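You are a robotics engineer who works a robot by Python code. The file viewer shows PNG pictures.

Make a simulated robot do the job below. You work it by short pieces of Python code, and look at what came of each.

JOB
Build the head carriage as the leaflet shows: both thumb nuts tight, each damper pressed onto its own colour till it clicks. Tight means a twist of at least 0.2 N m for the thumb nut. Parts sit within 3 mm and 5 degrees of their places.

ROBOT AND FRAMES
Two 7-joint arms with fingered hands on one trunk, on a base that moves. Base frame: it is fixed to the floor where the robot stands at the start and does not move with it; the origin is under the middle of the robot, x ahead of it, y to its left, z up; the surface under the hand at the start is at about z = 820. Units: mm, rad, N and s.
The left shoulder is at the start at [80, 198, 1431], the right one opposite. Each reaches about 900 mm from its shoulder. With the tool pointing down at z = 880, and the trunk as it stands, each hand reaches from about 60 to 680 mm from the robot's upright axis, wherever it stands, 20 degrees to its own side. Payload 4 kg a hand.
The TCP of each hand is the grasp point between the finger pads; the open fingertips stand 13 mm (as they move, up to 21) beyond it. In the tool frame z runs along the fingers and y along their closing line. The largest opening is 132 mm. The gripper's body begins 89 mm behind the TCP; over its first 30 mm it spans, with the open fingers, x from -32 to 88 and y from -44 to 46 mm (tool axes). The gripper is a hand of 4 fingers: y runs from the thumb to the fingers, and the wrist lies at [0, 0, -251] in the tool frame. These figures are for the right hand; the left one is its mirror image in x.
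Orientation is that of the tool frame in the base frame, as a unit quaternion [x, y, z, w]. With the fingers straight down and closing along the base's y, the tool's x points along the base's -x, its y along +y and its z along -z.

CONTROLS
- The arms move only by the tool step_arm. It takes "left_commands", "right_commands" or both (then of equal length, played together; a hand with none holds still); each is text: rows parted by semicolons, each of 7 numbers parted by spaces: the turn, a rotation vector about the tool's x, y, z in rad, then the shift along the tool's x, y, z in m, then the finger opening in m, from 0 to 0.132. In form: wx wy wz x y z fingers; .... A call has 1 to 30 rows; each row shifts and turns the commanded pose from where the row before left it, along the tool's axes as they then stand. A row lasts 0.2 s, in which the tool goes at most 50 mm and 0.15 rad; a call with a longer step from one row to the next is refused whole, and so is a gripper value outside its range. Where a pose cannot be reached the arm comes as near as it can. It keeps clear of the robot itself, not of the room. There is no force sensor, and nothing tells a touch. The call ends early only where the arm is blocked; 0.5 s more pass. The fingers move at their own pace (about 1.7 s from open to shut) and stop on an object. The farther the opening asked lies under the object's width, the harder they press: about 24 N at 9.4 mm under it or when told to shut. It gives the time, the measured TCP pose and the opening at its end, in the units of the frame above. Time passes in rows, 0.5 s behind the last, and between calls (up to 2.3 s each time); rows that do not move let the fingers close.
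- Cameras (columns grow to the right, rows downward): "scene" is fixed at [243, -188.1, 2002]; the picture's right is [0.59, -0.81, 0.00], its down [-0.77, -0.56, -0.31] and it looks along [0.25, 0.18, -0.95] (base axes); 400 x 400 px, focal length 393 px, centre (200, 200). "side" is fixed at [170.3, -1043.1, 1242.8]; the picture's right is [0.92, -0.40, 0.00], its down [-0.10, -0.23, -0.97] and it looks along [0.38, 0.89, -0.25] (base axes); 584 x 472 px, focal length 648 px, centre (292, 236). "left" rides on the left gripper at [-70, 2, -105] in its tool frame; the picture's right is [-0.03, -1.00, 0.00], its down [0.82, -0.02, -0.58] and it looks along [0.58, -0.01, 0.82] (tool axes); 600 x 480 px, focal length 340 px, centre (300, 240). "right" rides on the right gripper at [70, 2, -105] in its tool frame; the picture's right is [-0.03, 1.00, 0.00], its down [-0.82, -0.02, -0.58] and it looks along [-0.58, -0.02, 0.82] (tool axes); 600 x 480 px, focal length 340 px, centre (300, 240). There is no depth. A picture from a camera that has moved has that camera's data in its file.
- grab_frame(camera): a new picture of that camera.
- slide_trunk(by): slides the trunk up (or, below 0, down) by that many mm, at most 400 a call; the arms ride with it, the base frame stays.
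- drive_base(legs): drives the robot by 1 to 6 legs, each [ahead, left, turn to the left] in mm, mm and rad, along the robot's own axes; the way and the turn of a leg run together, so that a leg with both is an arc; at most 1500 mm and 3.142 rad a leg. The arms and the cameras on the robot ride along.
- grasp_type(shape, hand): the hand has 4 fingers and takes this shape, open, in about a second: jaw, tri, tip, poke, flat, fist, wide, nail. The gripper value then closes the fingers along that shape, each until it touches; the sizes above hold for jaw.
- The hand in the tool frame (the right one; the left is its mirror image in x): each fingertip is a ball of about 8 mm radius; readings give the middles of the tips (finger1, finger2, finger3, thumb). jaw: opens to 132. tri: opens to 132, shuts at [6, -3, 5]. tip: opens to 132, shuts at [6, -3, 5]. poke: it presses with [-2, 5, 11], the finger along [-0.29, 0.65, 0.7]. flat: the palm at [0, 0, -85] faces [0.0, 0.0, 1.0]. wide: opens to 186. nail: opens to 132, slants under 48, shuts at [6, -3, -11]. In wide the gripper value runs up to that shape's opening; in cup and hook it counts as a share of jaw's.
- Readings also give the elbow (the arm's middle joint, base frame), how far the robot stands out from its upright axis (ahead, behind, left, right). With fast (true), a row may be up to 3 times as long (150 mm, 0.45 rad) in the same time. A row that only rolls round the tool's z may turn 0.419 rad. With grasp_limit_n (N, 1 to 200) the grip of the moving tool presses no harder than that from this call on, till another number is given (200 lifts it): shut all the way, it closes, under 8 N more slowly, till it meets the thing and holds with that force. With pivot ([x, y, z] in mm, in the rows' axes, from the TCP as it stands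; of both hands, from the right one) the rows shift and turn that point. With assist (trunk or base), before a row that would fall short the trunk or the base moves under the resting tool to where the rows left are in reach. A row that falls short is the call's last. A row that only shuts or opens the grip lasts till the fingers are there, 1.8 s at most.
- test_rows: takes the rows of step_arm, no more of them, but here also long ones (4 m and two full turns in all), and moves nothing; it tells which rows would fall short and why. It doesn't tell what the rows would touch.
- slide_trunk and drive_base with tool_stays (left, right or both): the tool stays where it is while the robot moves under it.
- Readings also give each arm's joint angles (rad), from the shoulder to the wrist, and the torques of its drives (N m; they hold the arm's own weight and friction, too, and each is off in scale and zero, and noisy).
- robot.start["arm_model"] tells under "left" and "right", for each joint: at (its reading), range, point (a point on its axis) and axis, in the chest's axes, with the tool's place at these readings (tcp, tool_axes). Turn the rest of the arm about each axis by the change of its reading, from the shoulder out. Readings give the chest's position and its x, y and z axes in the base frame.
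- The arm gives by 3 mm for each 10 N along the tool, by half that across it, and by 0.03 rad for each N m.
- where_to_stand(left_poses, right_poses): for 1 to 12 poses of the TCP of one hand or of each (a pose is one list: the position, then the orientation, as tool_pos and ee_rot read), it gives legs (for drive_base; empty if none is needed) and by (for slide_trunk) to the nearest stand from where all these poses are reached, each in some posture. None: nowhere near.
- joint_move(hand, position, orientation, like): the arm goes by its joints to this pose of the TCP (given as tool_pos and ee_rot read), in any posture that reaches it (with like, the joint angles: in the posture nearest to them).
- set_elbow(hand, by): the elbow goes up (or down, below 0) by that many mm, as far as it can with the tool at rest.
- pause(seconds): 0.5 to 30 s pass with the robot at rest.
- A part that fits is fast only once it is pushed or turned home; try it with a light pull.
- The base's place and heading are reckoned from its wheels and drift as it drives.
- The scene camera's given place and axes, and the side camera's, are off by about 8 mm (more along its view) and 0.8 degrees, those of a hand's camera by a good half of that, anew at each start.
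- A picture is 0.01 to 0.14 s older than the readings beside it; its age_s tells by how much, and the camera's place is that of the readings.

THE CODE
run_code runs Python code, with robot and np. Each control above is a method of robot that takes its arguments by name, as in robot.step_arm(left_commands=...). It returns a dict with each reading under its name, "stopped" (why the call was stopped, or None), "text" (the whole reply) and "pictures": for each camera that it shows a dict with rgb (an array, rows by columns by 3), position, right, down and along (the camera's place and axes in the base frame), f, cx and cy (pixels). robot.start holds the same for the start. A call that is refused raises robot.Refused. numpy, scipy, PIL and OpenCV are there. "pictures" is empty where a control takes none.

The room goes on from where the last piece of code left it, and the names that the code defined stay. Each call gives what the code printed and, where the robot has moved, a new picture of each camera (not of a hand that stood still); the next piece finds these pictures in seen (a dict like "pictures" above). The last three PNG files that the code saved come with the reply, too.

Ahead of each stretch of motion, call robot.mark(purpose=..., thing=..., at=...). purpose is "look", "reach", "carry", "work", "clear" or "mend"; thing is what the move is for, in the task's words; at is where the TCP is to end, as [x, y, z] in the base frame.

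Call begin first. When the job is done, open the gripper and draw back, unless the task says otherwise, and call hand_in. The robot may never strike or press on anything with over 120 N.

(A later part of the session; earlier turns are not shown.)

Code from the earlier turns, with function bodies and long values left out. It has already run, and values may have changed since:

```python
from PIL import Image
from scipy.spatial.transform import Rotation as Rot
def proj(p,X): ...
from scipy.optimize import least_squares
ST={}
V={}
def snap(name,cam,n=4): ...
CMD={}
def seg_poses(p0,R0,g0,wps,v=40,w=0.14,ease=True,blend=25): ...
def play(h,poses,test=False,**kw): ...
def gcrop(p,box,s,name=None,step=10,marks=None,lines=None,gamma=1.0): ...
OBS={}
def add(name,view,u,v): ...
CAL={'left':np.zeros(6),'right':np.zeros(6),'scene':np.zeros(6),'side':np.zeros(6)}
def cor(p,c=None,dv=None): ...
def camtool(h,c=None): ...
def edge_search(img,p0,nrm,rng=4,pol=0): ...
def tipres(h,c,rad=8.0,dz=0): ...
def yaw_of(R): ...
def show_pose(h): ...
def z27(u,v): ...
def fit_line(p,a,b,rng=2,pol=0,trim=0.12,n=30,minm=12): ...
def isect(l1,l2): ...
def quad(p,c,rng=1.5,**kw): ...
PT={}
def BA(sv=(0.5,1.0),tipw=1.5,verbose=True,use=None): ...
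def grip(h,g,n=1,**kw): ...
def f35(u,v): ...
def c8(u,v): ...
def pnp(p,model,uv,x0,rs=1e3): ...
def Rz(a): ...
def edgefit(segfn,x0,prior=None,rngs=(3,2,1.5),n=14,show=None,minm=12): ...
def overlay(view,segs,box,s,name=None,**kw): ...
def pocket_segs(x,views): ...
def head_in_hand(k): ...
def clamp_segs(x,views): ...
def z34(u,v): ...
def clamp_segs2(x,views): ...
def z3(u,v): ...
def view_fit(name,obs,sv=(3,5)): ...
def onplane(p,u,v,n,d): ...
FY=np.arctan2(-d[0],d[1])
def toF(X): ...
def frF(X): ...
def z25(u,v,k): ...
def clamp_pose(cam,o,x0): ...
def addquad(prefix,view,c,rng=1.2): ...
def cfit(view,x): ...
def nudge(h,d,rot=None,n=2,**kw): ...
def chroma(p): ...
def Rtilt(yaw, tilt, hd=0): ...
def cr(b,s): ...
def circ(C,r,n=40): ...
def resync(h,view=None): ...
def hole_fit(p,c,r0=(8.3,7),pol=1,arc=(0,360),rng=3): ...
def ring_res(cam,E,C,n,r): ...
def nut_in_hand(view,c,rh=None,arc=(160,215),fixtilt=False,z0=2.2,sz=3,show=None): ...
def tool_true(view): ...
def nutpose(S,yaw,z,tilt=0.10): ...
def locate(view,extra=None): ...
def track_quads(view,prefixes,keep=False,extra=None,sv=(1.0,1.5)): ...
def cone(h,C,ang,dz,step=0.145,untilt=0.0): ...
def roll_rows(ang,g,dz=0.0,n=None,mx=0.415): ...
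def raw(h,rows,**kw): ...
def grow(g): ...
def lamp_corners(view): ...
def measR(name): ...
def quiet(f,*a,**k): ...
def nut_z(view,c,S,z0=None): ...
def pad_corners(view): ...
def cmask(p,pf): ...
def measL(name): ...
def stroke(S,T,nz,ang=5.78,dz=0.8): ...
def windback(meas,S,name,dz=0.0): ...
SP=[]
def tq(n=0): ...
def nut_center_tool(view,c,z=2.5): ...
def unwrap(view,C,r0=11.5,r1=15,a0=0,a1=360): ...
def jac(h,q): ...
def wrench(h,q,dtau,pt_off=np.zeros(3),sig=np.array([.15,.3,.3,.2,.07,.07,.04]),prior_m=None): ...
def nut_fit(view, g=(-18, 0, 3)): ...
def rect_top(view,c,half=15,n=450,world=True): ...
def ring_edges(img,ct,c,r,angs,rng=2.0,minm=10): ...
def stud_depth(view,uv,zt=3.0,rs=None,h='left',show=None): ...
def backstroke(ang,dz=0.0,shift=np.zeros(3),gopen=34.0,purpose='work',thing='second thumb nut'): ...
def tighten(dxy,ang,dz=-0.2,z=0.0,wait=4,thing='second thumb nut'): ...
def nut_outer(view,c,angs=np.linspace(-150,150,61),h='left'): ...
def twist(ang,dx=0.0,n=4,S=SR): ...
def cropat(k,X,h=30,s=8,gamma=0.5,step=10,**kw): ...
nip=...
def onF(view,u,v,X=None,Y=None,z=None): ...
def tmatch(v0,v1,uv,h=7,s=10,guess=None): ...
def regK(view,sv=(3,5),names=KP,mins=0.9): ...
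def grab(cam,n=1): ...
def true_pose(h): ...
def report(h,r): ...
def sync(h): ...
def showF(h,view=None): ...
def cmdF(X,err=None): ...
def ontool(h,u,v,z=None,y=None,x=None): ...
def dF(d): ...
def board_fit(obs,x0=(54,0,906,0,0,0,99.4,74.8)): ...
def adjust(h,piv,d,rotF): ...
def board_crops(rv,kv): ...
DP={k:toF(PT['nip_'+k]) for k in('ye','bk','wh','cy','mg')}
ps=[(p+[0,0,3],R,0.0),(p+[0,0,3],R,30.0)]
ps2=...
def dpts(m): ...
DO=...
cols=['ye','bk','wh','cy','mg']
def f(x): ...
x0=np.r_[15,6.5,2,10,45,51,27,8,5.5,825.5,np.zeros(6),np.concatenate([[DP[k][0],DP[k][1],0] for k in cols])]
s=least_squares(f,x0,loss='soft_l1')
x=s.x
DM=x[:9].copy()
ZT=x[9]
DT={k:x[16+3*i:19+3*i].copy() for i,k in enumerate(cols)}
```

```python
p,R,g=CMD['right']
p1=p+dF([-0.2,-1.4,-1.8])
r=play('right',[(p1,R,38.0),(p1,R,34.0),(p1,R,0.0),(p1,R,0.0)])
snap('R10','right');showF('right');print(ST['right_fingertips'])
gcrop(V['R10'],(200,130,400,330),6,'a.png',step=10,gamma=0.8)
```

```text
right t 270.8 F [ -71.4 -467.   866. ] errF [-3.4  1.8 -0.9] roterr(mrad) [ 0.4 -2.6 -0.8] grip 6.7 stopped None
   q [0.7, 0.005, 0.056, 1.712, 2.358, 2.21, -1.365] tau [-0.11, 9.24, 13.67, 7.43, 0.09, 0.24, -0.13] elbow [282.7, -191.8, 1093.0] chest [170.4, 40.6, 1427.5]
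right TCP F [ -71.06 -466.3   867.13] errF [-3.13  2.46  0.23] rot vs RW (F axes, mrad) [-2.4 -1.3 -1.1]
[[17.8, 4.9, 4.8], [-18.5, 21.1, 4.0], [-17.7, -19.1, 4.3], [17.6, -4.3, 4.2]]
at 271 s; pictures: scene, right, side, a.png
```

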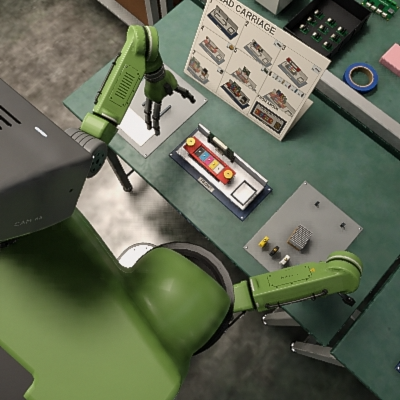

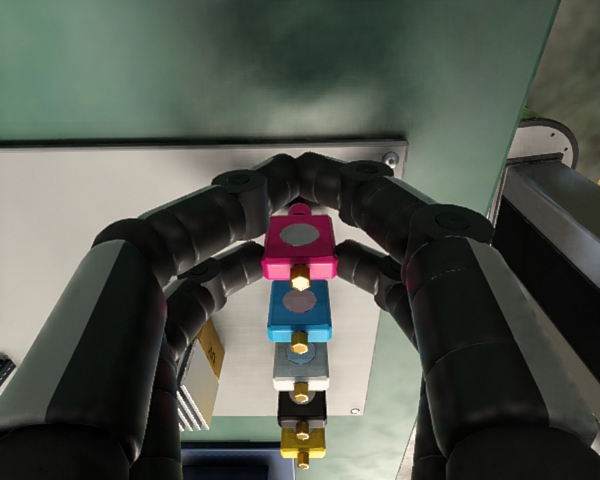

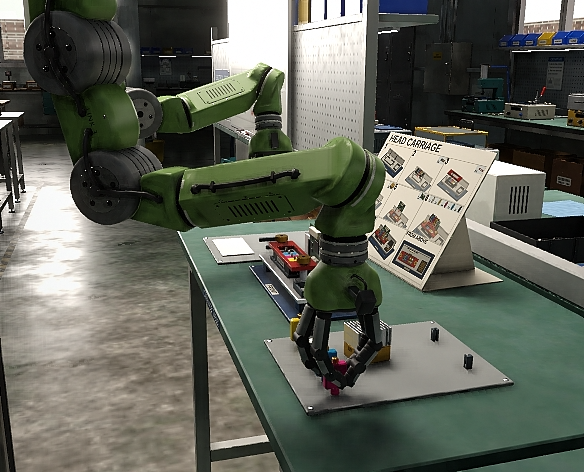

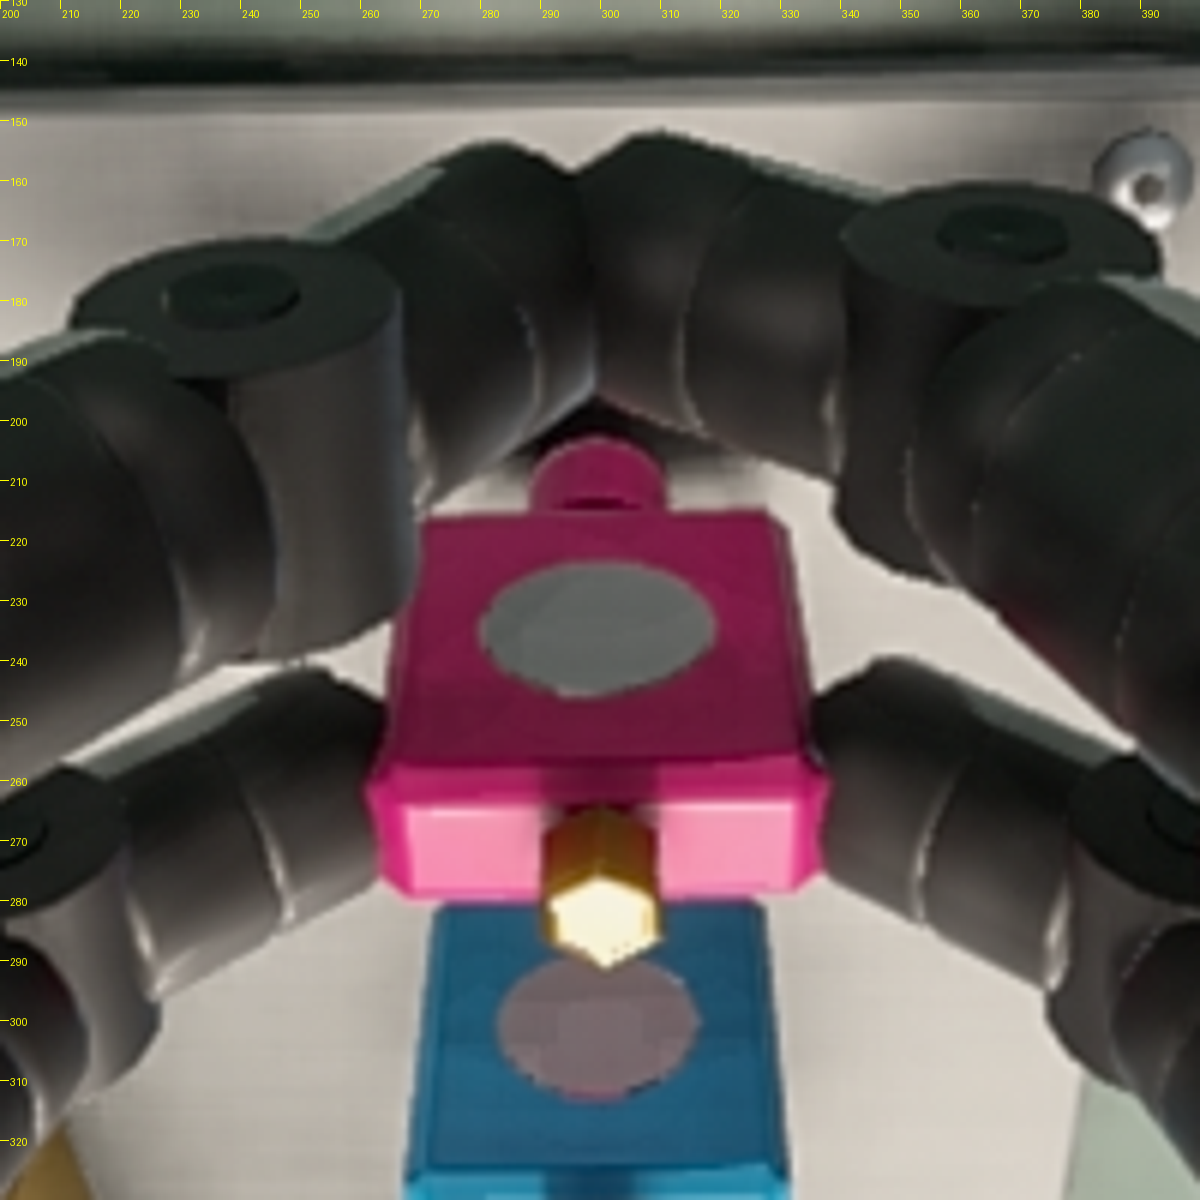

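```python
def dcurves(face=-1):
    w,t,c,hb,ht,hn,hd,rd,rs=DM;s=face;C={}
    L=lambda a,b,n=8:np.linspace(np.array(a,float),np.array(b,float),n)
    C['botL']=L((w-c-1,s*t,hb+c),(7.5,s*t,hb+c),5);C['botR']=L((-7.5,s*t,hb+c),(c-w+1,s*t,hb+c),5)
    C['sideL']=L((w,s*(t-c),hb+c+3),(w,s*(t-c),ht-c-9),8);C['sideR']=L((-w,s*(t-c),hb+c+3),(-w,s*(t-c),ht-c-9),8)
    for nm,b,h in(('ft',s*t,ht-c),('tn',s*(t-c),ht),('tf',-s*(t-c),ht)):
        C[nm+'L']=L((w-c-1,b,h),(6,b,h),6);C[nm+'R']=L((-6,b,h),(c-w+1,b,h),6)
    C['topL']=L((w,s*(t-c-0.7),ht-c),(w,-s*(t-c-0.7),ht-c),5);C['topR']=L((-w,s*(t-c-0.7),ht-c),(-w,-s*(t-c-0.7),ht-c),5)
    a=np.radians(np.linspace(-200,20,23));C['disc']=np.c_[rd*np.cos(a),s*(t+0.4)+0*a,hd+rd*np.sin(a)]
    a=np.radians(np.linspace(15,165,13));C['sock']=np.c_[rs*np.cos(a),s*rs*np.sin(a),0*a]
    return C
R0D=np.array([[0,-1,0],[-1,0,0],[0,0,-1.]])  # damper axes (a,b,h) as columns in the tool frame
def dpose(x): return np.array(x[:3]),Rot.from_rotvec(np.array(x[3:6])/1000).as_matrix()@R0D
def dfit(view,x0,h='right',skip=(),rngs=(4,2.5,1.5,1.2),sig=(3,3,3,25,60,25),box=None,name='a.png',extra=None,minm=8):
    ct=camtool(h);img=V[view]['rgb'].astype(float);img=255*(img/255)**0.7;C={k:v for k,v in dcurves().items() if k not in skip};x=np.array(x0,float)
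    def pr(x):
        o,R=dpose(x);return {k:proj(ct,o+P@R.T) for k,P in C.items()}
    for rng in rngs:
        U=pr(x);M={}
        for k,uv in U.items():
            d=np.gradient(uv,axis=0);n=np.c_[-d[:,1],d[:,0]];n/=np.linalg.norm(n,axis=1)[:,None]
            r_=min(rng,2.2) if k[:2] in('ft','tn') else rng
            e=[edge_search(img,p_,n_,r_,0) for p_,n_ in zip(uv,n)];M[k]=(np.array([a for a,b in e]),n,np.array([b>minm for a,b in e]))
        def f(x,det=False):
            U=pr(x);res={k:((M[k][0]-U[k])*M[k][1]).sum(1)[M[k][2]] for k in C}
            if det:return res
            return np.r_[np.concatenate(list(res.values()))/0.5,(x-np.array(x0))/np.array(sig),extra(x) if extra else []]
        s=least_squares(f,x,loss='cauchy');x=s.x
    sd=np.sqrt(np.diag(np.linalg.inv(s.jac.T@s.jac)));o,R=dpose(x)
    print(view,'socket',x[:3].round(2),'rot',x[3:].round(1),'sd',sd.round(1),'top',(o+R@[0,0,DM[4]]).round(2),{k:round(float(np.median(v)),1) for k,v in f(x,True).items() if len(v)})
    if name:
        u,v=proj(ct,o+R@[0,0,28]).astype(int);gcrop(V[view],(u-55,v-55,u+55,v+60),8,name,lines=list(pr(x).values()),gamma=0.7)
    return x
x9=dfit('R9',[-16.3,-0.3,44.5,0,0,0],name='b.png')
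T,R=tool_true('R9');print(R.T@(frF([*DT['mg'][:2],ZT])-T))
x10=dfit('R10',[-17.3,0.7,40.6,0,0,0],skip=('sideL',))
```

```text
R9 socket [-16.45  -0.23  44.46] rot [-2.8  3.7  6.2] sd [0.2 0.1 0.3 4.6 3.9 5.8] top [-16.62  -0.35   0.94] {'botL': -0.1, 'botR': -0.1, 'sideL': 0.0, 'sideR': -0.0, 'ftL': 0.9, 'ftR': 0.4, 'tnL': 0.0, 'tnR': 0.0, 'tfL': -1.5, 'tfR': -0.6, 'topL': 0.1, 'topR': 0.0, 'disc': 0.2, 'sock': 0.5}
[-16.43  -0.32  44.47]
R10 socket [-17.66   0.18  40.47] rot [7.6 9.9 1.4] sd [0.2 0.2 0.5 5.3 4.2 6.5] top [-18.1    0.51  -3.06] {'botL': -0.1, 'botR': 0.1, 'sideR': 0.1, 'ftL': 0.5, 'ftR': 0.3, 'tnL': -0.2, 'tnR': -0.1, 'tfL': 0.2, 'tfR': 0.3, 'topL': -0.1, 'topR': 0.4, 'disc': 0.3, 'sock': 0.2}
at 271 s; pictures: b.png, a.png
```

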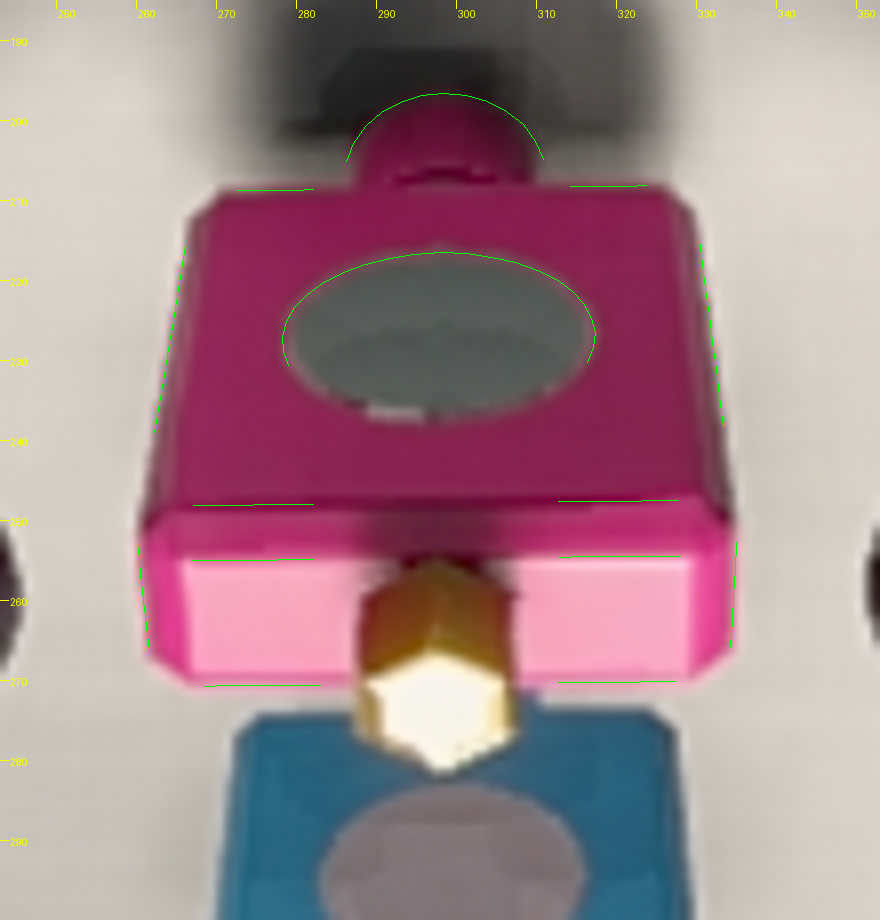

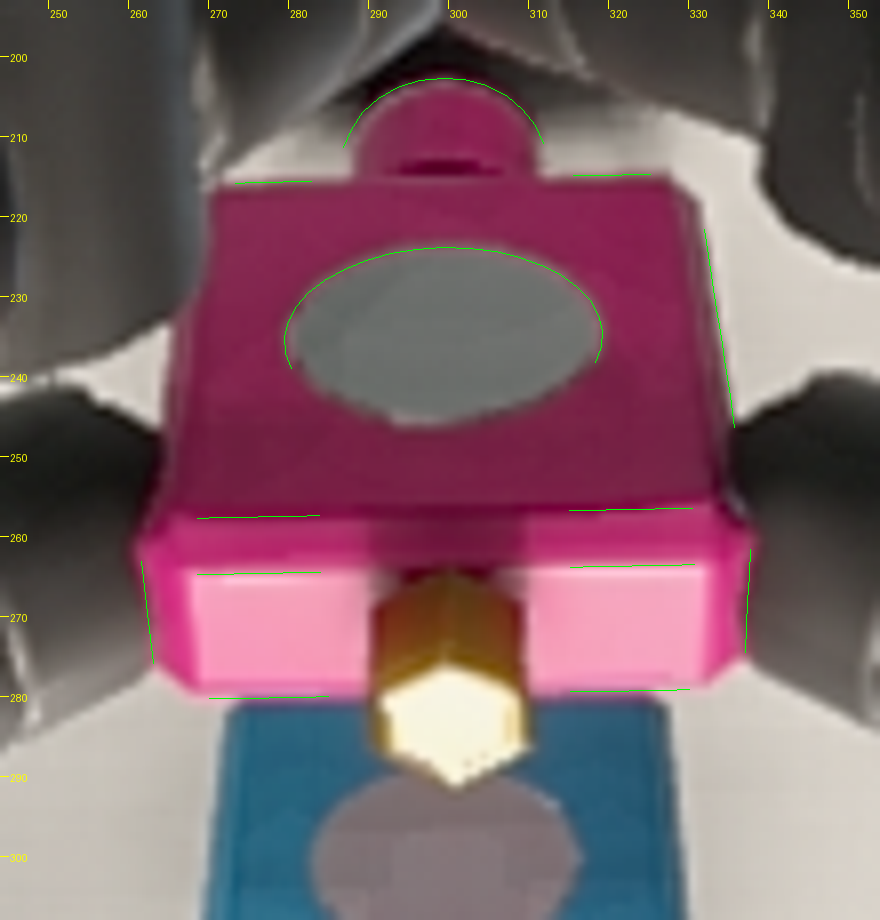

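```python
lc={c_:np.mean([toF(PT['h3_'+c_+n]) for n in('BL','BR','FR','FL')],0) for c_ in('cy','mg','ye')};print(lc,[toF(s_).round(2) for s_ in SP])
pit=(lc['cy']-lc['ye'])/2;mid=np.mean(list(lc.values()),0)
SPK={k:np.array([*(mid+pit*i)[:2],887.6]) for k,i in dict(bk=2,cy=1,mg=0,ye=-1,wh=-2).items()};print(SPK)
errH=np.array([-3.2,2.2,0.8])
def carry_poses(col,xin,R1,zlift=62):
    p,R,g=CMD['right']
    hov=frF(SPK[col]+[0,0,5.0]-errH)-R1@np.array(xin[:3])
    mid=hov+dF([-6,-45,0]);mid[2]=hov[2]+26
    return seg_poses(p,R,g,[(p+[0,0,16],R,g,9),(p+[0,0,zlift]+dF([0,4,0]),R,g,24),(mid,R1,g,38),(hov+[0,0,14],R1,g,20),(hov,R1,g,8)],38,0.14),hov
ps,hov=carry_poses('mg',x10,CMD['right'][1])
for q in ps: print(toF(q[0]).round(1))
robot.mark(purpose='carry',thing='magenta damper',at=[float(x) for x in frF([0.4,-17.8,920])])
r=play('right',ps)
snap('R11','right');showF('right');snap('K10','left');snap('SD_h','side')
x11=dfit('R11',x10,skip=('sideL',),name='b.png')
Image.fromarray(V['R11']['rgb']).resize((1200,960),Image.BICUBIC).save('a.png')
gcrop(V['K10'],(240,230,350,350),9,'c.png',gamma=0.8)
```

```text
{'cy': array([  0.25,  19.83, 879.82]), 'mg': array([  0.22,  -0.15, 879.83]), 'ye': array([  0.17, -19.99, 880.  ])} [array([  0.28,  39.38, 887.35]), array([  0.27,  19.85, 887.6 ]), array([  0.35,   0.01, 887.69]), array([  0.31, -19.65, 887.7 ]), array([  0.12, -39.59, 887.53])]
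{'bk': array([  0.29,  39.71, 887.6 ]), 'cy': array([  0.25,  19.8 , 887.6 ]), 'mg': array([  0.21,  -0.11, 887.6 ]), 'ye': array([  0.18, -20.01, 887.6 ]), 'wh': array([  0.14, -39.92, 887.6 ])}
[ -67.9 -468.8  869.9]
[ -67.9 -468.7  878.7]
[ -67.9 -467.7  894.9]
[ -67.6 -463.8  916.9]
[ -64.4 -443.1  929.7]
[ -58.5 -406.9  933.2]
[ -52.3 -369.6  935.9]
[ -46.2 -332.2  938.6]
[ -40.1 -294.8  941.4]
[ -33.9 -257.4  944.1]
[ -27.8 -220.   946.9]
[ -21.7 -182.6  949.6]
[ -15.5 -145.3  952.4]
[  -9.4 -107.9  955.1]
[ -3.8 -73.3 956.7]
[ -0.2 -48.6 954. ]
[  2.2 -30.3 948.7]
[  3.5 -20.7 942.2]
[  3.6 -19.9 935. ]
[  3.6 -19.9 932.3]
right t 276.2 F [  0.8 -16.9 934.5] errF [-2.8  3.   2.2] roterr(mrad) [ 0.4 -2.6 -0.8] grip 6.7 stopped None
   q [-0.489, 0.332, 0.014, 1.557, 2.192, 2.447, -0.339] tau [0.14, 14.13, 15.63, 7.23, 0.18, 0.16, -0.16] elbow [373.0, -87.9, 1121.2] chest [171.4, 42.9, 1424.8]
right TCP F [  0.74 -17.19 934.11] errF [-2.89  2.7   1.8 ] rot vs RW (F axes, mrad) [-2.8 -0.9  1.4]
R11 socket [-17.75   0.76  40.39] rot [-12.4   3.1 -10.1] sd [0.3 0.2 0.6 6.4 6.  7.8] top [-17.89   0.22  -3.14] {'botL': -0.2, 'botR': 0.0, 'sideR': -0.0, 'ftL': 0.6, 'ftR': 0.4, 'tnL': -0.4, 'tnR': -0.1, 'tfL': 0.2, 'tfR': 0.2, 'topL': -0.5, 'topR': -0.0, 'disc': 0.2, 'sock': 0.9}
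at 277 s; pictures: scene, right, side, b.png, a.png, c.png
```

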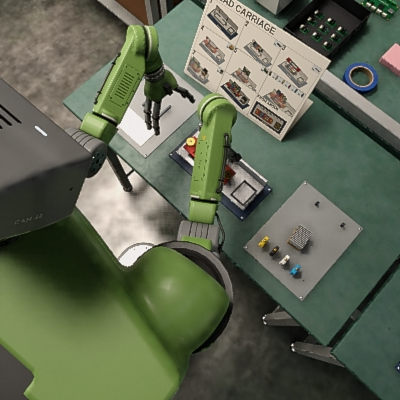

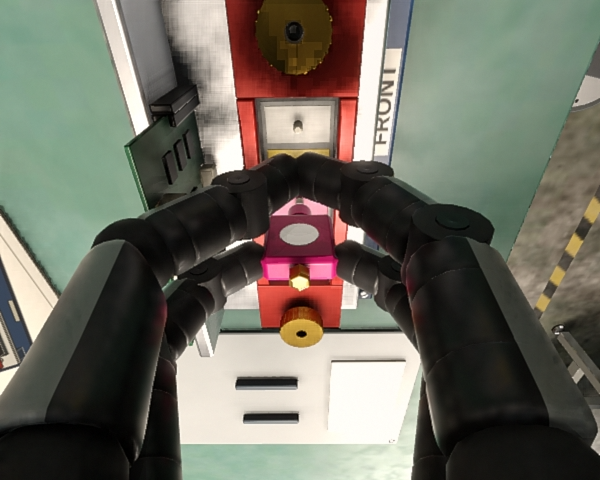

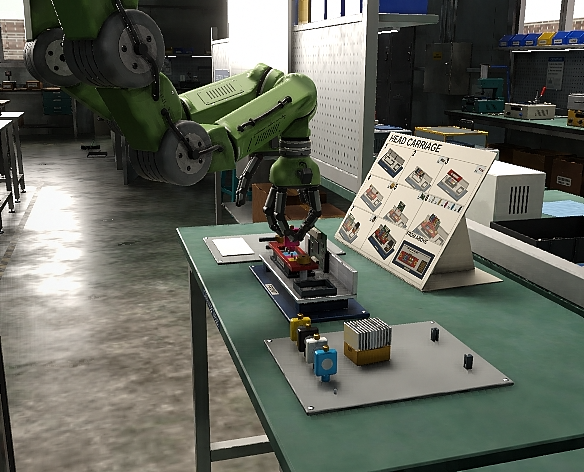

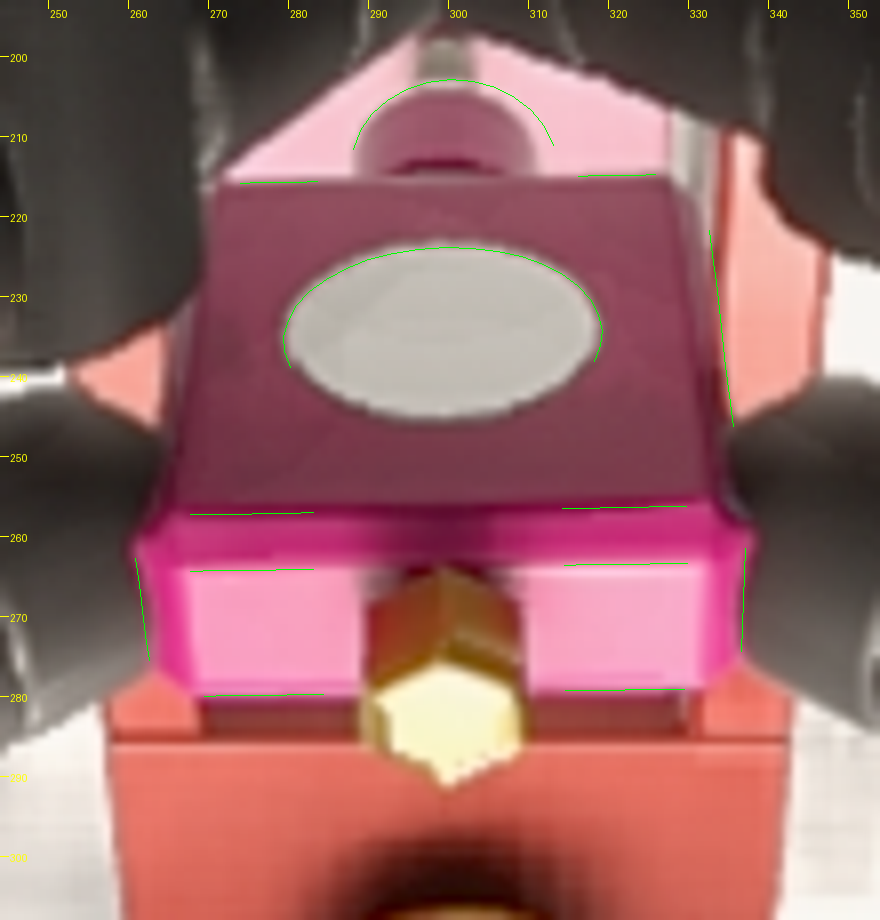

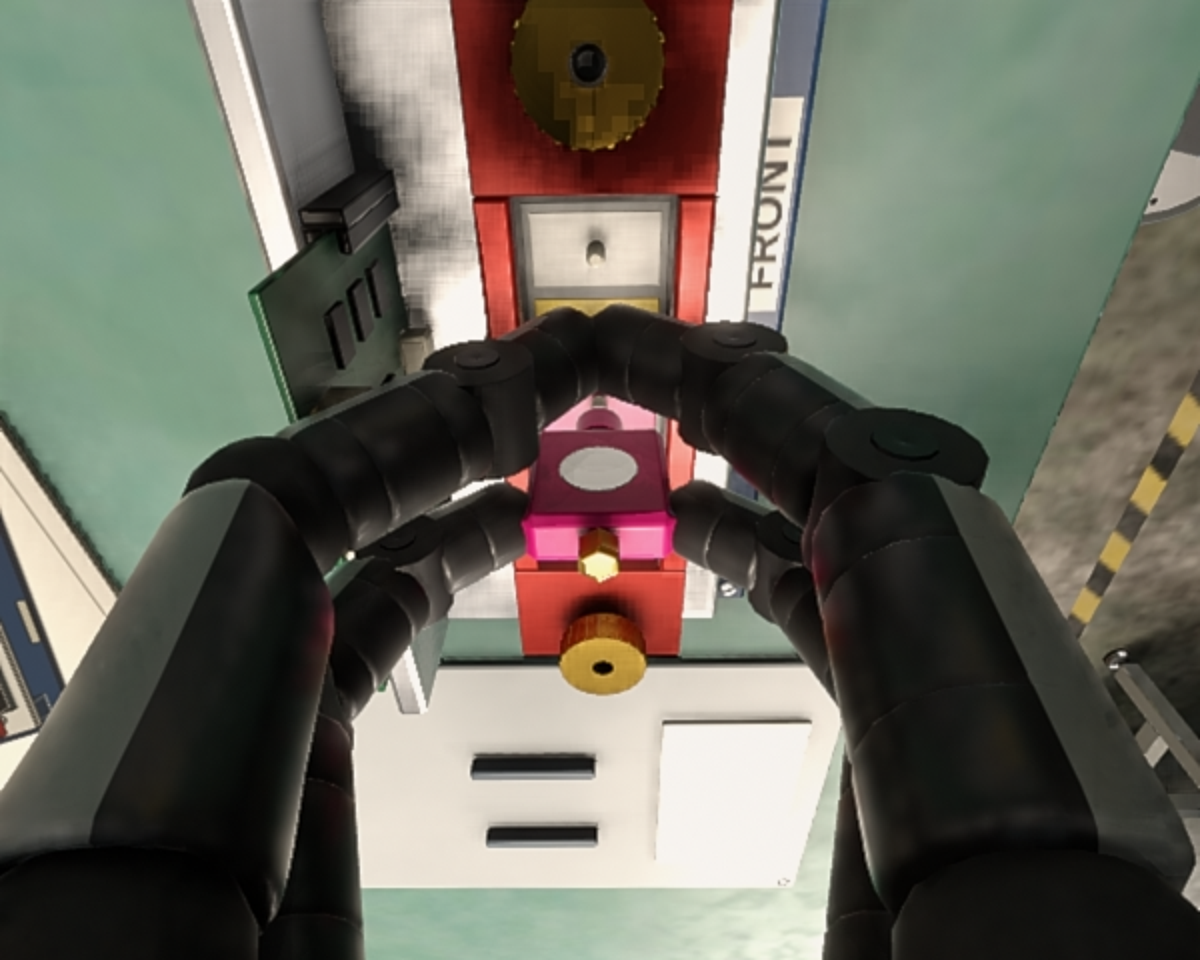

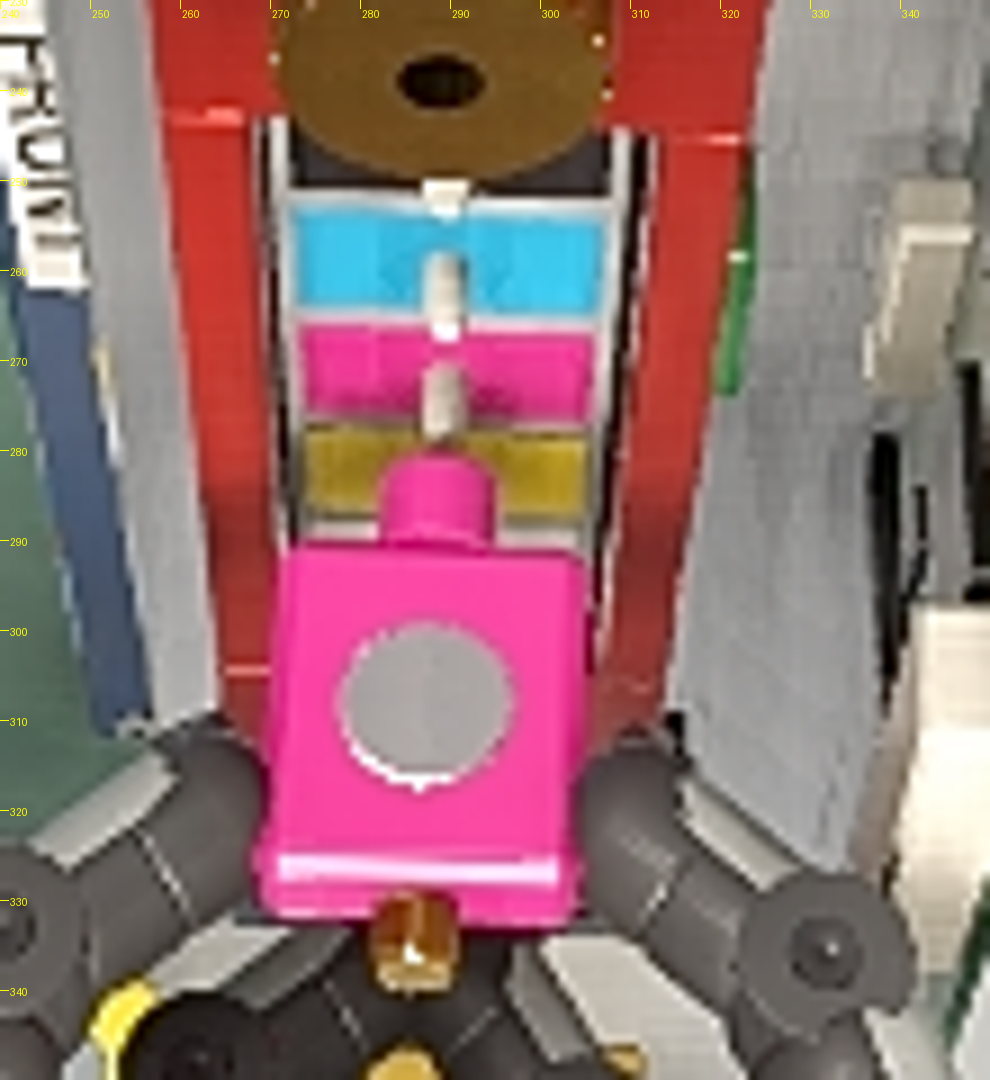

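```python
gcrop(V['R11'],(225,0,375,160),7,'a.png',gamma=0.7)
gcrop(V['R11'],(245,275,355,355),10,'b.png',gamma=0.7)
gcrop(V['R11'],(115,75,210,160),10,'c.png',gamma=0.5)
```

```text
at 277 s; pictures: a.png, b.png, c.png
```

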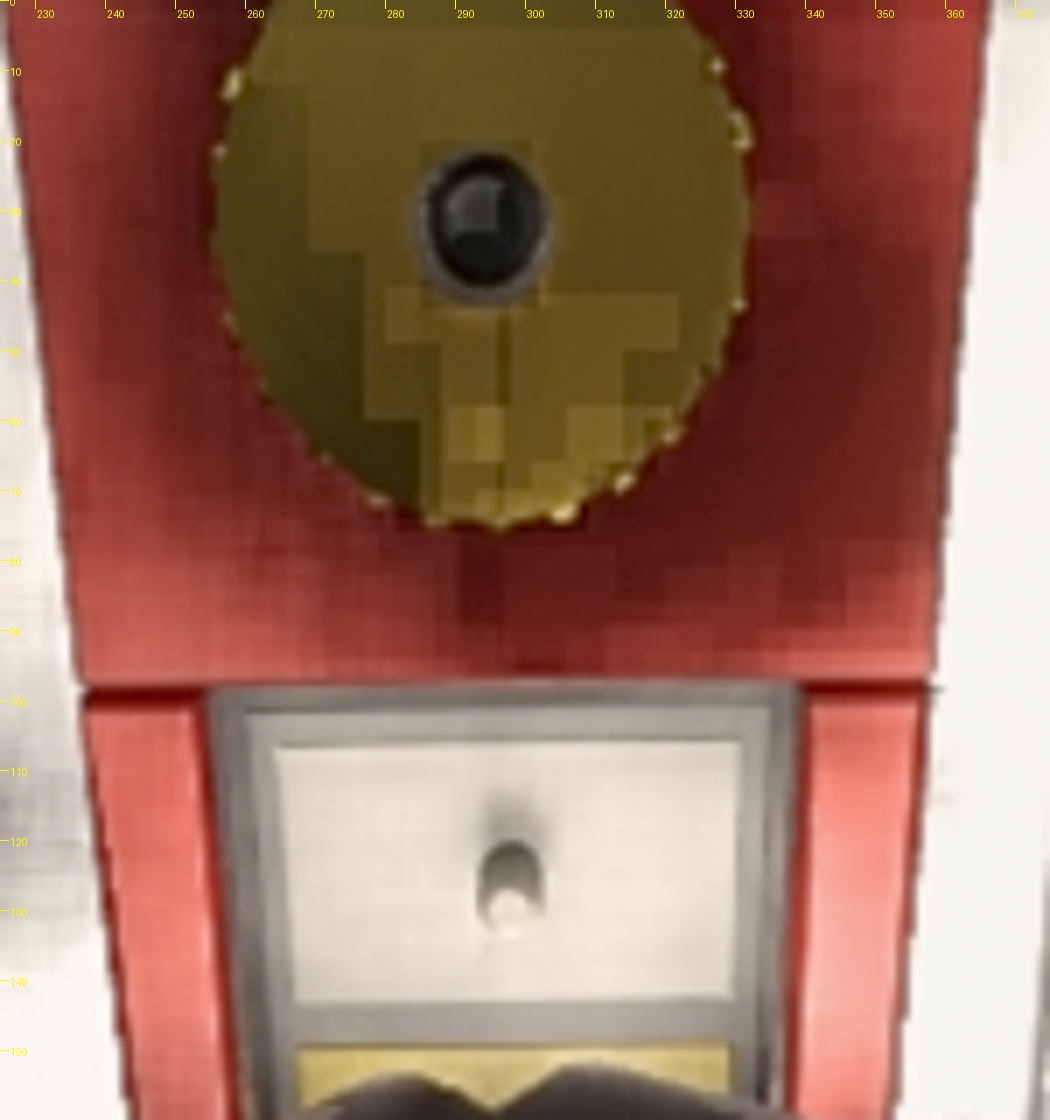

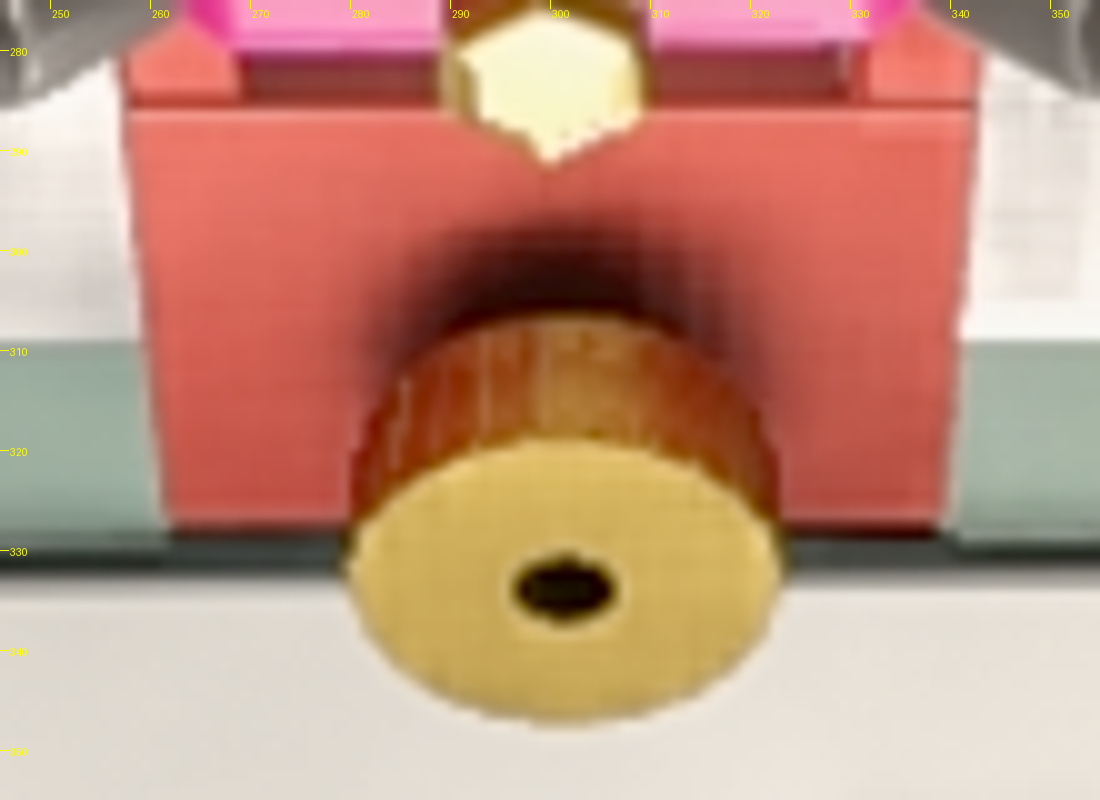

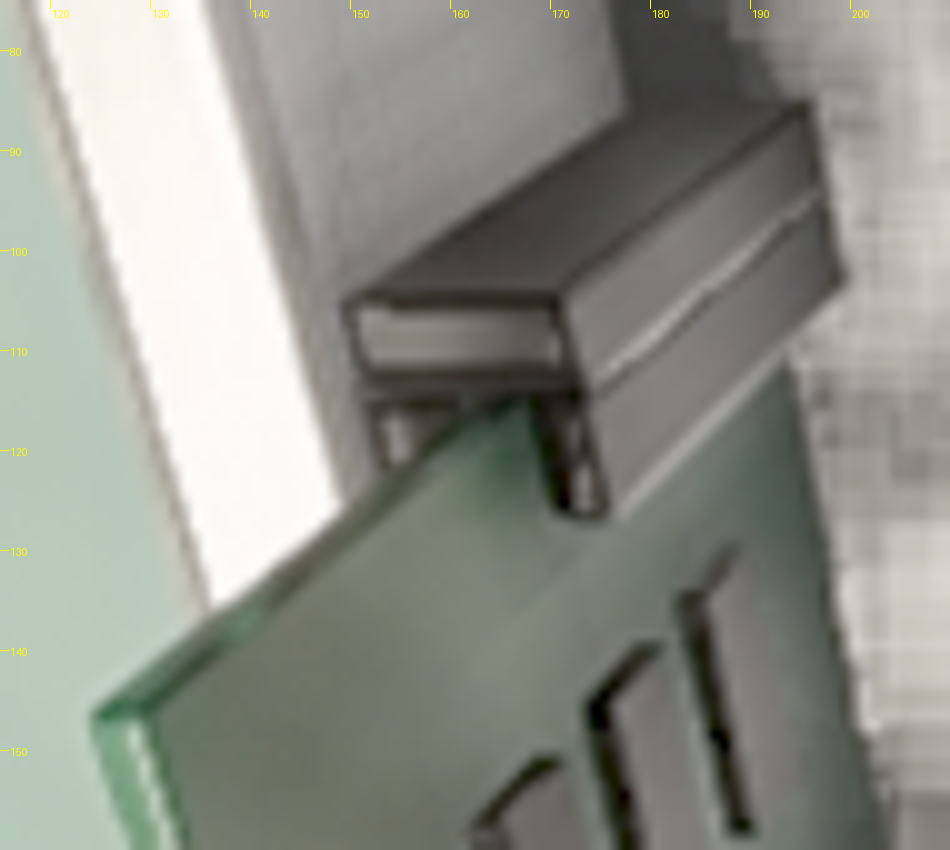

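```python
for k,uv in dict(nutRtop=(294.1,32.2),nutLtop=(301.5,333.9),gR_of=(171.2,104.5),gR_or=(149.3,104.8),gR_if=(175.5,126.8),h3_yeBR=(267.3,149.8),h3_yeFR=(329.3,149.0),h3_whBR=(264.2,106.5),h3_whFR=(330.9,105.5),h3_whBL=(267,143),h3_whFL=(329.8,142.5)).items(): add(k,'R11',*uv)
for k,uv in dict(h3_whBR=(358.2,44.8),h3_whFR=(416,42.8),h3_whBL=(356.7,80),h3_whFL=(410.7,78.5),gR_or=(271.3,37.3),gR_of=(289.6,36.9),gR_if=(290.3,57.8)).items(): add(k,'R4',*uv)
track_quads('R4',['h3_mg','h3_ye'],keep=True,sv=(0.8,1.4))
for n in('BR','FR','BL','FL'): PT['h3_wh'+n]=PT['h3_ye'+n]-dF(pit)
PT0=dict(PT)
BA(sv=(0.7,1.4),verbose=False)
print(CAL['right'],CAL['left'])
for k in PT:
    if k.startswith(('gL_of','gR_of','nutLtop','nutRtop','h3_wh','h3_ye','h3_mg','stud')): print(k,toF(PT[k]).round(2),(PT[k]-PT0[k]).round(1))
for v in('R4','R11','K0'):
    print(v,V[v]['dv'].round(2),{k:(proj(cor(V[v]),PT[k])-o[v]).round(1).tolist() for k,o in OBS.items() if v in o})
```

```text
R4 dv [ 0.09 -0.25 -0.1  -0.16 -0.11  0.27] res [-0.8  0.9 -0.3 -0.7  0.3 -0.6  0.8 -0.1  0.5  0.1  0.   0.5 -0.2  0.4 -0.2 -0.6]
[ 1.01  0.79  1.35  2.99 -0.72 -4.96] [  1.85   0.15  -4.85   0.88  -4.02 -10.83]
studL [  0.69  78.25 896.85] [0. 0. 0.]
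studR [  0.56 -77.31 896.75] [-0.  0. -0.]
h3_mgBL [ 15.11   8.15 879.64] [-0. -0. -0.]
h3_mgBR [ 15.05  -8.41 880.06] [-0.   0.2  0.2]
h3_mgFR [-14.51  -8.33 880.1 ] [0.1 0.2 0.4]
h3_mgFL [-14.64   8.47 880.24] [0.1 0.1 0.1]
h3_yeBL [ 15.02 -11.55 880.03] [0.  0.1 0.1]
h3_yeBR [ 15.03 -28.4  879.99] [ 0. -0. -0.]
h3_yeFR [-14.69 -28.28 880.16] [-0.  0. -0.]
h3_yeFL [-14.63 -11.48 880.1 ] [0.  0.2 0.3]
nutLtop [  0.62  79.09 901.69] [-0.2 -1.  -0.7]
nutRtop [  0.22 -77.67 901.84] [-0.1 -0.3 -0. ]
gL_of [ 50.17  54.25 896.62] [-0.  0.  0.]
gR_of [ 49.93 -53.89 897.23] [-0.  -0.  -0.1]
h3_whBR [ 14.99 -48.1  879.08] [ 0.   0.2 -1. ]
h3_whFR [-14.81 -48.17 879.78] [-0.1  0.  -0.5]
h3_whBL [ 14.85 -31.54 879.78] [-0.1  0.  -0.3]
h3_whFL [-14.88 -31.2  879.28] [-0.1  0.4 -0.6]
R4 [ 0.17  0.11 -0.07 -0.23 -0.09  0.98] {'h3_mgBL': [-0.8, 0.5], 'h3_mgBR': [-0.2, -0.7], 'h3_mgFR': [0.3, -0.2], 'h3_mgFL': [0.7, -0.1], 'h3_yeBL': [0.4, -0.1], 'h3_yeBR': [0.0, 0.1], 'h3_yeFR': [-0.1, 0.1], 'h3_yeFL': [-0.2, -0.5], 'gR_of': [0.1, 0.1], 'gR_or': [-0.2, 0.2], 'gR_if': [-0.0, 0.2], 'h3_whBR': [0.0, 0.0], 'h3_whFR': [0.1, 0.2], 'h3_whBL': [-0.2, -0.3], 'h3_whFL': [0.1, 0.1]}
R11 [-0.39 -0.55 -0.21 -0.11  0.25 -0.08] {'h3_yeBR': [-0.0, 0.1], 'h3_yeFR': [0.0, 0.0], 'gR_of': [-0.2, 0.0], 'gR_or': [-0.2, 0.1], 'gR_if': [1.0, -0.4], 'nutLtop': [-0.1, 0.1], 'nutRtop': [-0.0, 0.0], 'h3_whBR': [-0.0, -0.0], 'h3_whFR': [-0.1, -0.2], 'h3_whBL': [0.2, 0.3], 'h3_whFL': [-0.1, -0.1]}
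K0 [-0.33  0.85 -0.4  -0.24  0.41  1.09] {'trL_screwFR': [0.3, -0.3], 'trR_screwFL': [-0.0, 0.1], 'trR_screwBL': [0.2, -0.4], 'fx_screwFL': [-0.1, -0.3], 'fx_screwBL': [-0.3, -0.2], 'trL_screwBR': [-0.2, -0.1], 'gL_of': [0.1, -0.2], 'gL_or': [-0.2, 0.4], 'gL_if': [-0.0, -0.0], 'gL_ir': [0.0, 0.2], 'gR_of': [0.1, 0.3], 'gR_or': [-0.1, 0.1], 'nutLtop': [-0.0, 0.1], 'nutRtop': [0.0, 0.1], 'bd_TL': [-0.5, 0.2], 'bd_TR': [-0.2, -0.1], 'nip_ye': [0.3, 0.2], 'nip_bk': [0.2, 0.0], 'nip_wh': [0.2, 0.2], 'nip_cy': [0.1, -0.1], 'nip_mg': [0.3, -0.0]}
at 277 s; pictures: none, as the robot has not moved
```

```python
lc={c_:np.mean([toF(PT['h3_'+c_+n]) for n in('BL','BR','FR','FL')],0) for c_ in('cy','mg','ye','wh')};print(lc)
def sockF(view,x):
    T,R=tool_true(view);o,Rd=dpose(x);return toF(T+R@o),1000*Rot.from_matrix(Rz(-FY)@R@Rd).as_rotvec()
DM[8]=6.1
x11=dfit('R11',x10,skip=('sideL','sideR'),name=None);x10b=dfit('R10',x10,skip=('sideL',),name=None)
print(sockF('R11',x11),sockF('R11',x10b))
o=regK('K10',sv=(2,4),names=['fx_screwFL','fx_screwBL','trL_screwFR','trL_screwBR','nutLtop','gL_of','trR_screwFL','trR_screwBL'],mins=0.8)
def kcheck(kv,rv,x,box=(255,250,325,350),name='a.png'):
    T,R=tool_true(rv);o,Rd=dpose(x);ck=cor(V[kv])
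    Ls=[proj(ck,T+(o+P@Rd.T)@R.T) for P in dcurves(+1).values()]
    gcrop(V[kv],box,11,name,step=5,lines=Ls,marks=proj(ck,np.array([frF(v) for v in SPK.values()])),gamma=0.8)
kcheck('K10','R11',x11)
```

```text
{'cy': array([  0.26,  19.86, 879.88]), 'mg': array([  0.25,  -0.03, 880.01]), 'ye': array([  0.18, -19.93, 880.07]), 'wh': array([  0.04, -39.76, 879.48])}
R11 socket [-17.71   0.09  40.43] rot [9.3 2.5 4.1] sd [0.3 0.3 0.6 7.8 6.  8.2] top [-17.82   0.5   -3.09] {'botL': -0.2, 'botR': -0.1, 'ftL': 0.6, 'ftR': 0.5, 'tnL': -0.5, 'tnR': -0.1, 'tfL': 0.2, 'tfR': 0.3, 'topL': -0.2, 'topR': 0.4, 'disc': 0.2, 'sock': 0.5}
R10 socket [-17.42   0.2   40.53] rot [ 8.6 15.   0.5] sd [0.2 0.1 0.5 4.8 4.3 6.7] top [-18.07   0.58  -2.99] {'botL': 0.1, 'botR': 0.3, 'sideR': 0.1, 'ftL': 0.4, 'ftR': 0.2, 'tnL': -0.3, 'tnR': -0.2, 'tfL': 0.2, 'tfR': 0.3, 'topL': -0.1, 'topR': 0.4, 'disc': 0.2, 'sock': -0.1}
(array([  0.22,  -0.2 , 893.41]), array([ -5.36, -10.04,  -2.83])) (array([  0.11,  -0.5 , 893.31]), array([-17.88,  -9.34,   0.73]))
K10 dv [ 0.91  0.71 -0.66 -2.06 -2.49 -0.21] res [-0.1 -0.1  0.1 -0.   0.  -0.1 -0.1  0.1 -0.1  0.   0.3  0.2  0.   0. ]
at 277 s; pictures: a.png
```

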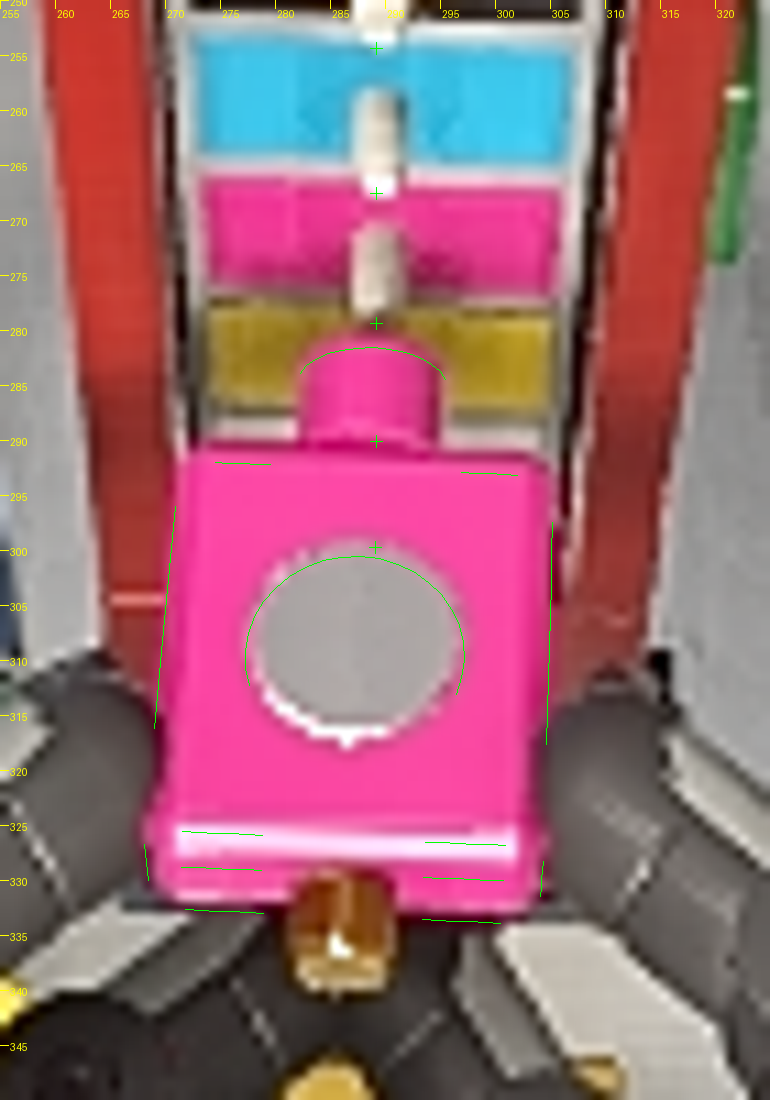

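```python
t0=np.array(ST['right_joint torques'])
def force(t0,pt=(0,18,-40)):
    W,sd=wrench('right',ST['right_joint angles'],np.array(ST['right_joint torques'])-t0,dF(pt),prior_m=0.15);F=W[:3]@Rz(FY);print('force on the world (F axes)',F.round(1),'moments',(W[3:]@Rz(FY)).round(2));return F
def down(zs,d=(0,0,0),g=None):
    p,R,g0=CMD['right'];g=g0 if g is None else g
    return play('right',[(p+dF(d)+[0,0,-z],R,g) for z in zs])
r=down([2.5,5,7.5,9])
force(t0);snap('R12','right');showF('right');snap('K11','left');print(ST['right_fingertips'])
x12=dfit('R12',x11,skip=('sideL','sideR'),name='b.png')
gcrop(V['K11'],(250,240,330,345),10,'c.png',gamma=0.8)
```

```text
right t 280.5 F [  0.8 -18.3 925.7] errF [-2.8  1.5  2.4] roterr(mrad) [-2.5 -2.4 -0.8] grip 6.7 stopped None
   q [-0.489, 0.332, -0.002, 1.546, 2.229, 2.398, -0.302] tau [-0.97, 13.49, 15.33, 7.15, 0.29, 0.04, -0.1] elbow [375.0, -88.2, 1119.4] chest [171.4, 42.9, 1424.8]
force on the world (F axes) [-0.   2.5 -2.5] moments [-0.24 -0.3  -0.05]
right TCP F [ -0.65 -17.44 923.93] errF [-4.29  2.45  0.63] rot vs RW (F axes, mrad) [-5.4 -1.5  0.6]
[[17.8, 4.9, 4.8], [-18.5, 21.1, 4.0], [-17.7, -19.1, 4.3], [17.6, -4.3, 4.2]]
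R12 socket [-17.96   0.11  40.63] rot [ 8.1  0.8 -4.7] sd [0.3 0.2 0.5 5.6 4.9 7.5] top [-17.99   0.46  -2.9 ] {'botL': 0.1, 'botR': 0.3, 'ftL': 0.3, 'ftR': 0.2, 'tnL': -0.7, 'tnR': -0.4, 'tfL': 0.2, 'tfR': 0.4, 'topL': -0.1, 'topR': 0.3, 'disc': 0.1, 'sock': -0.0}
at 281 s; pictures: scene, right, side, b.png, c.png
```

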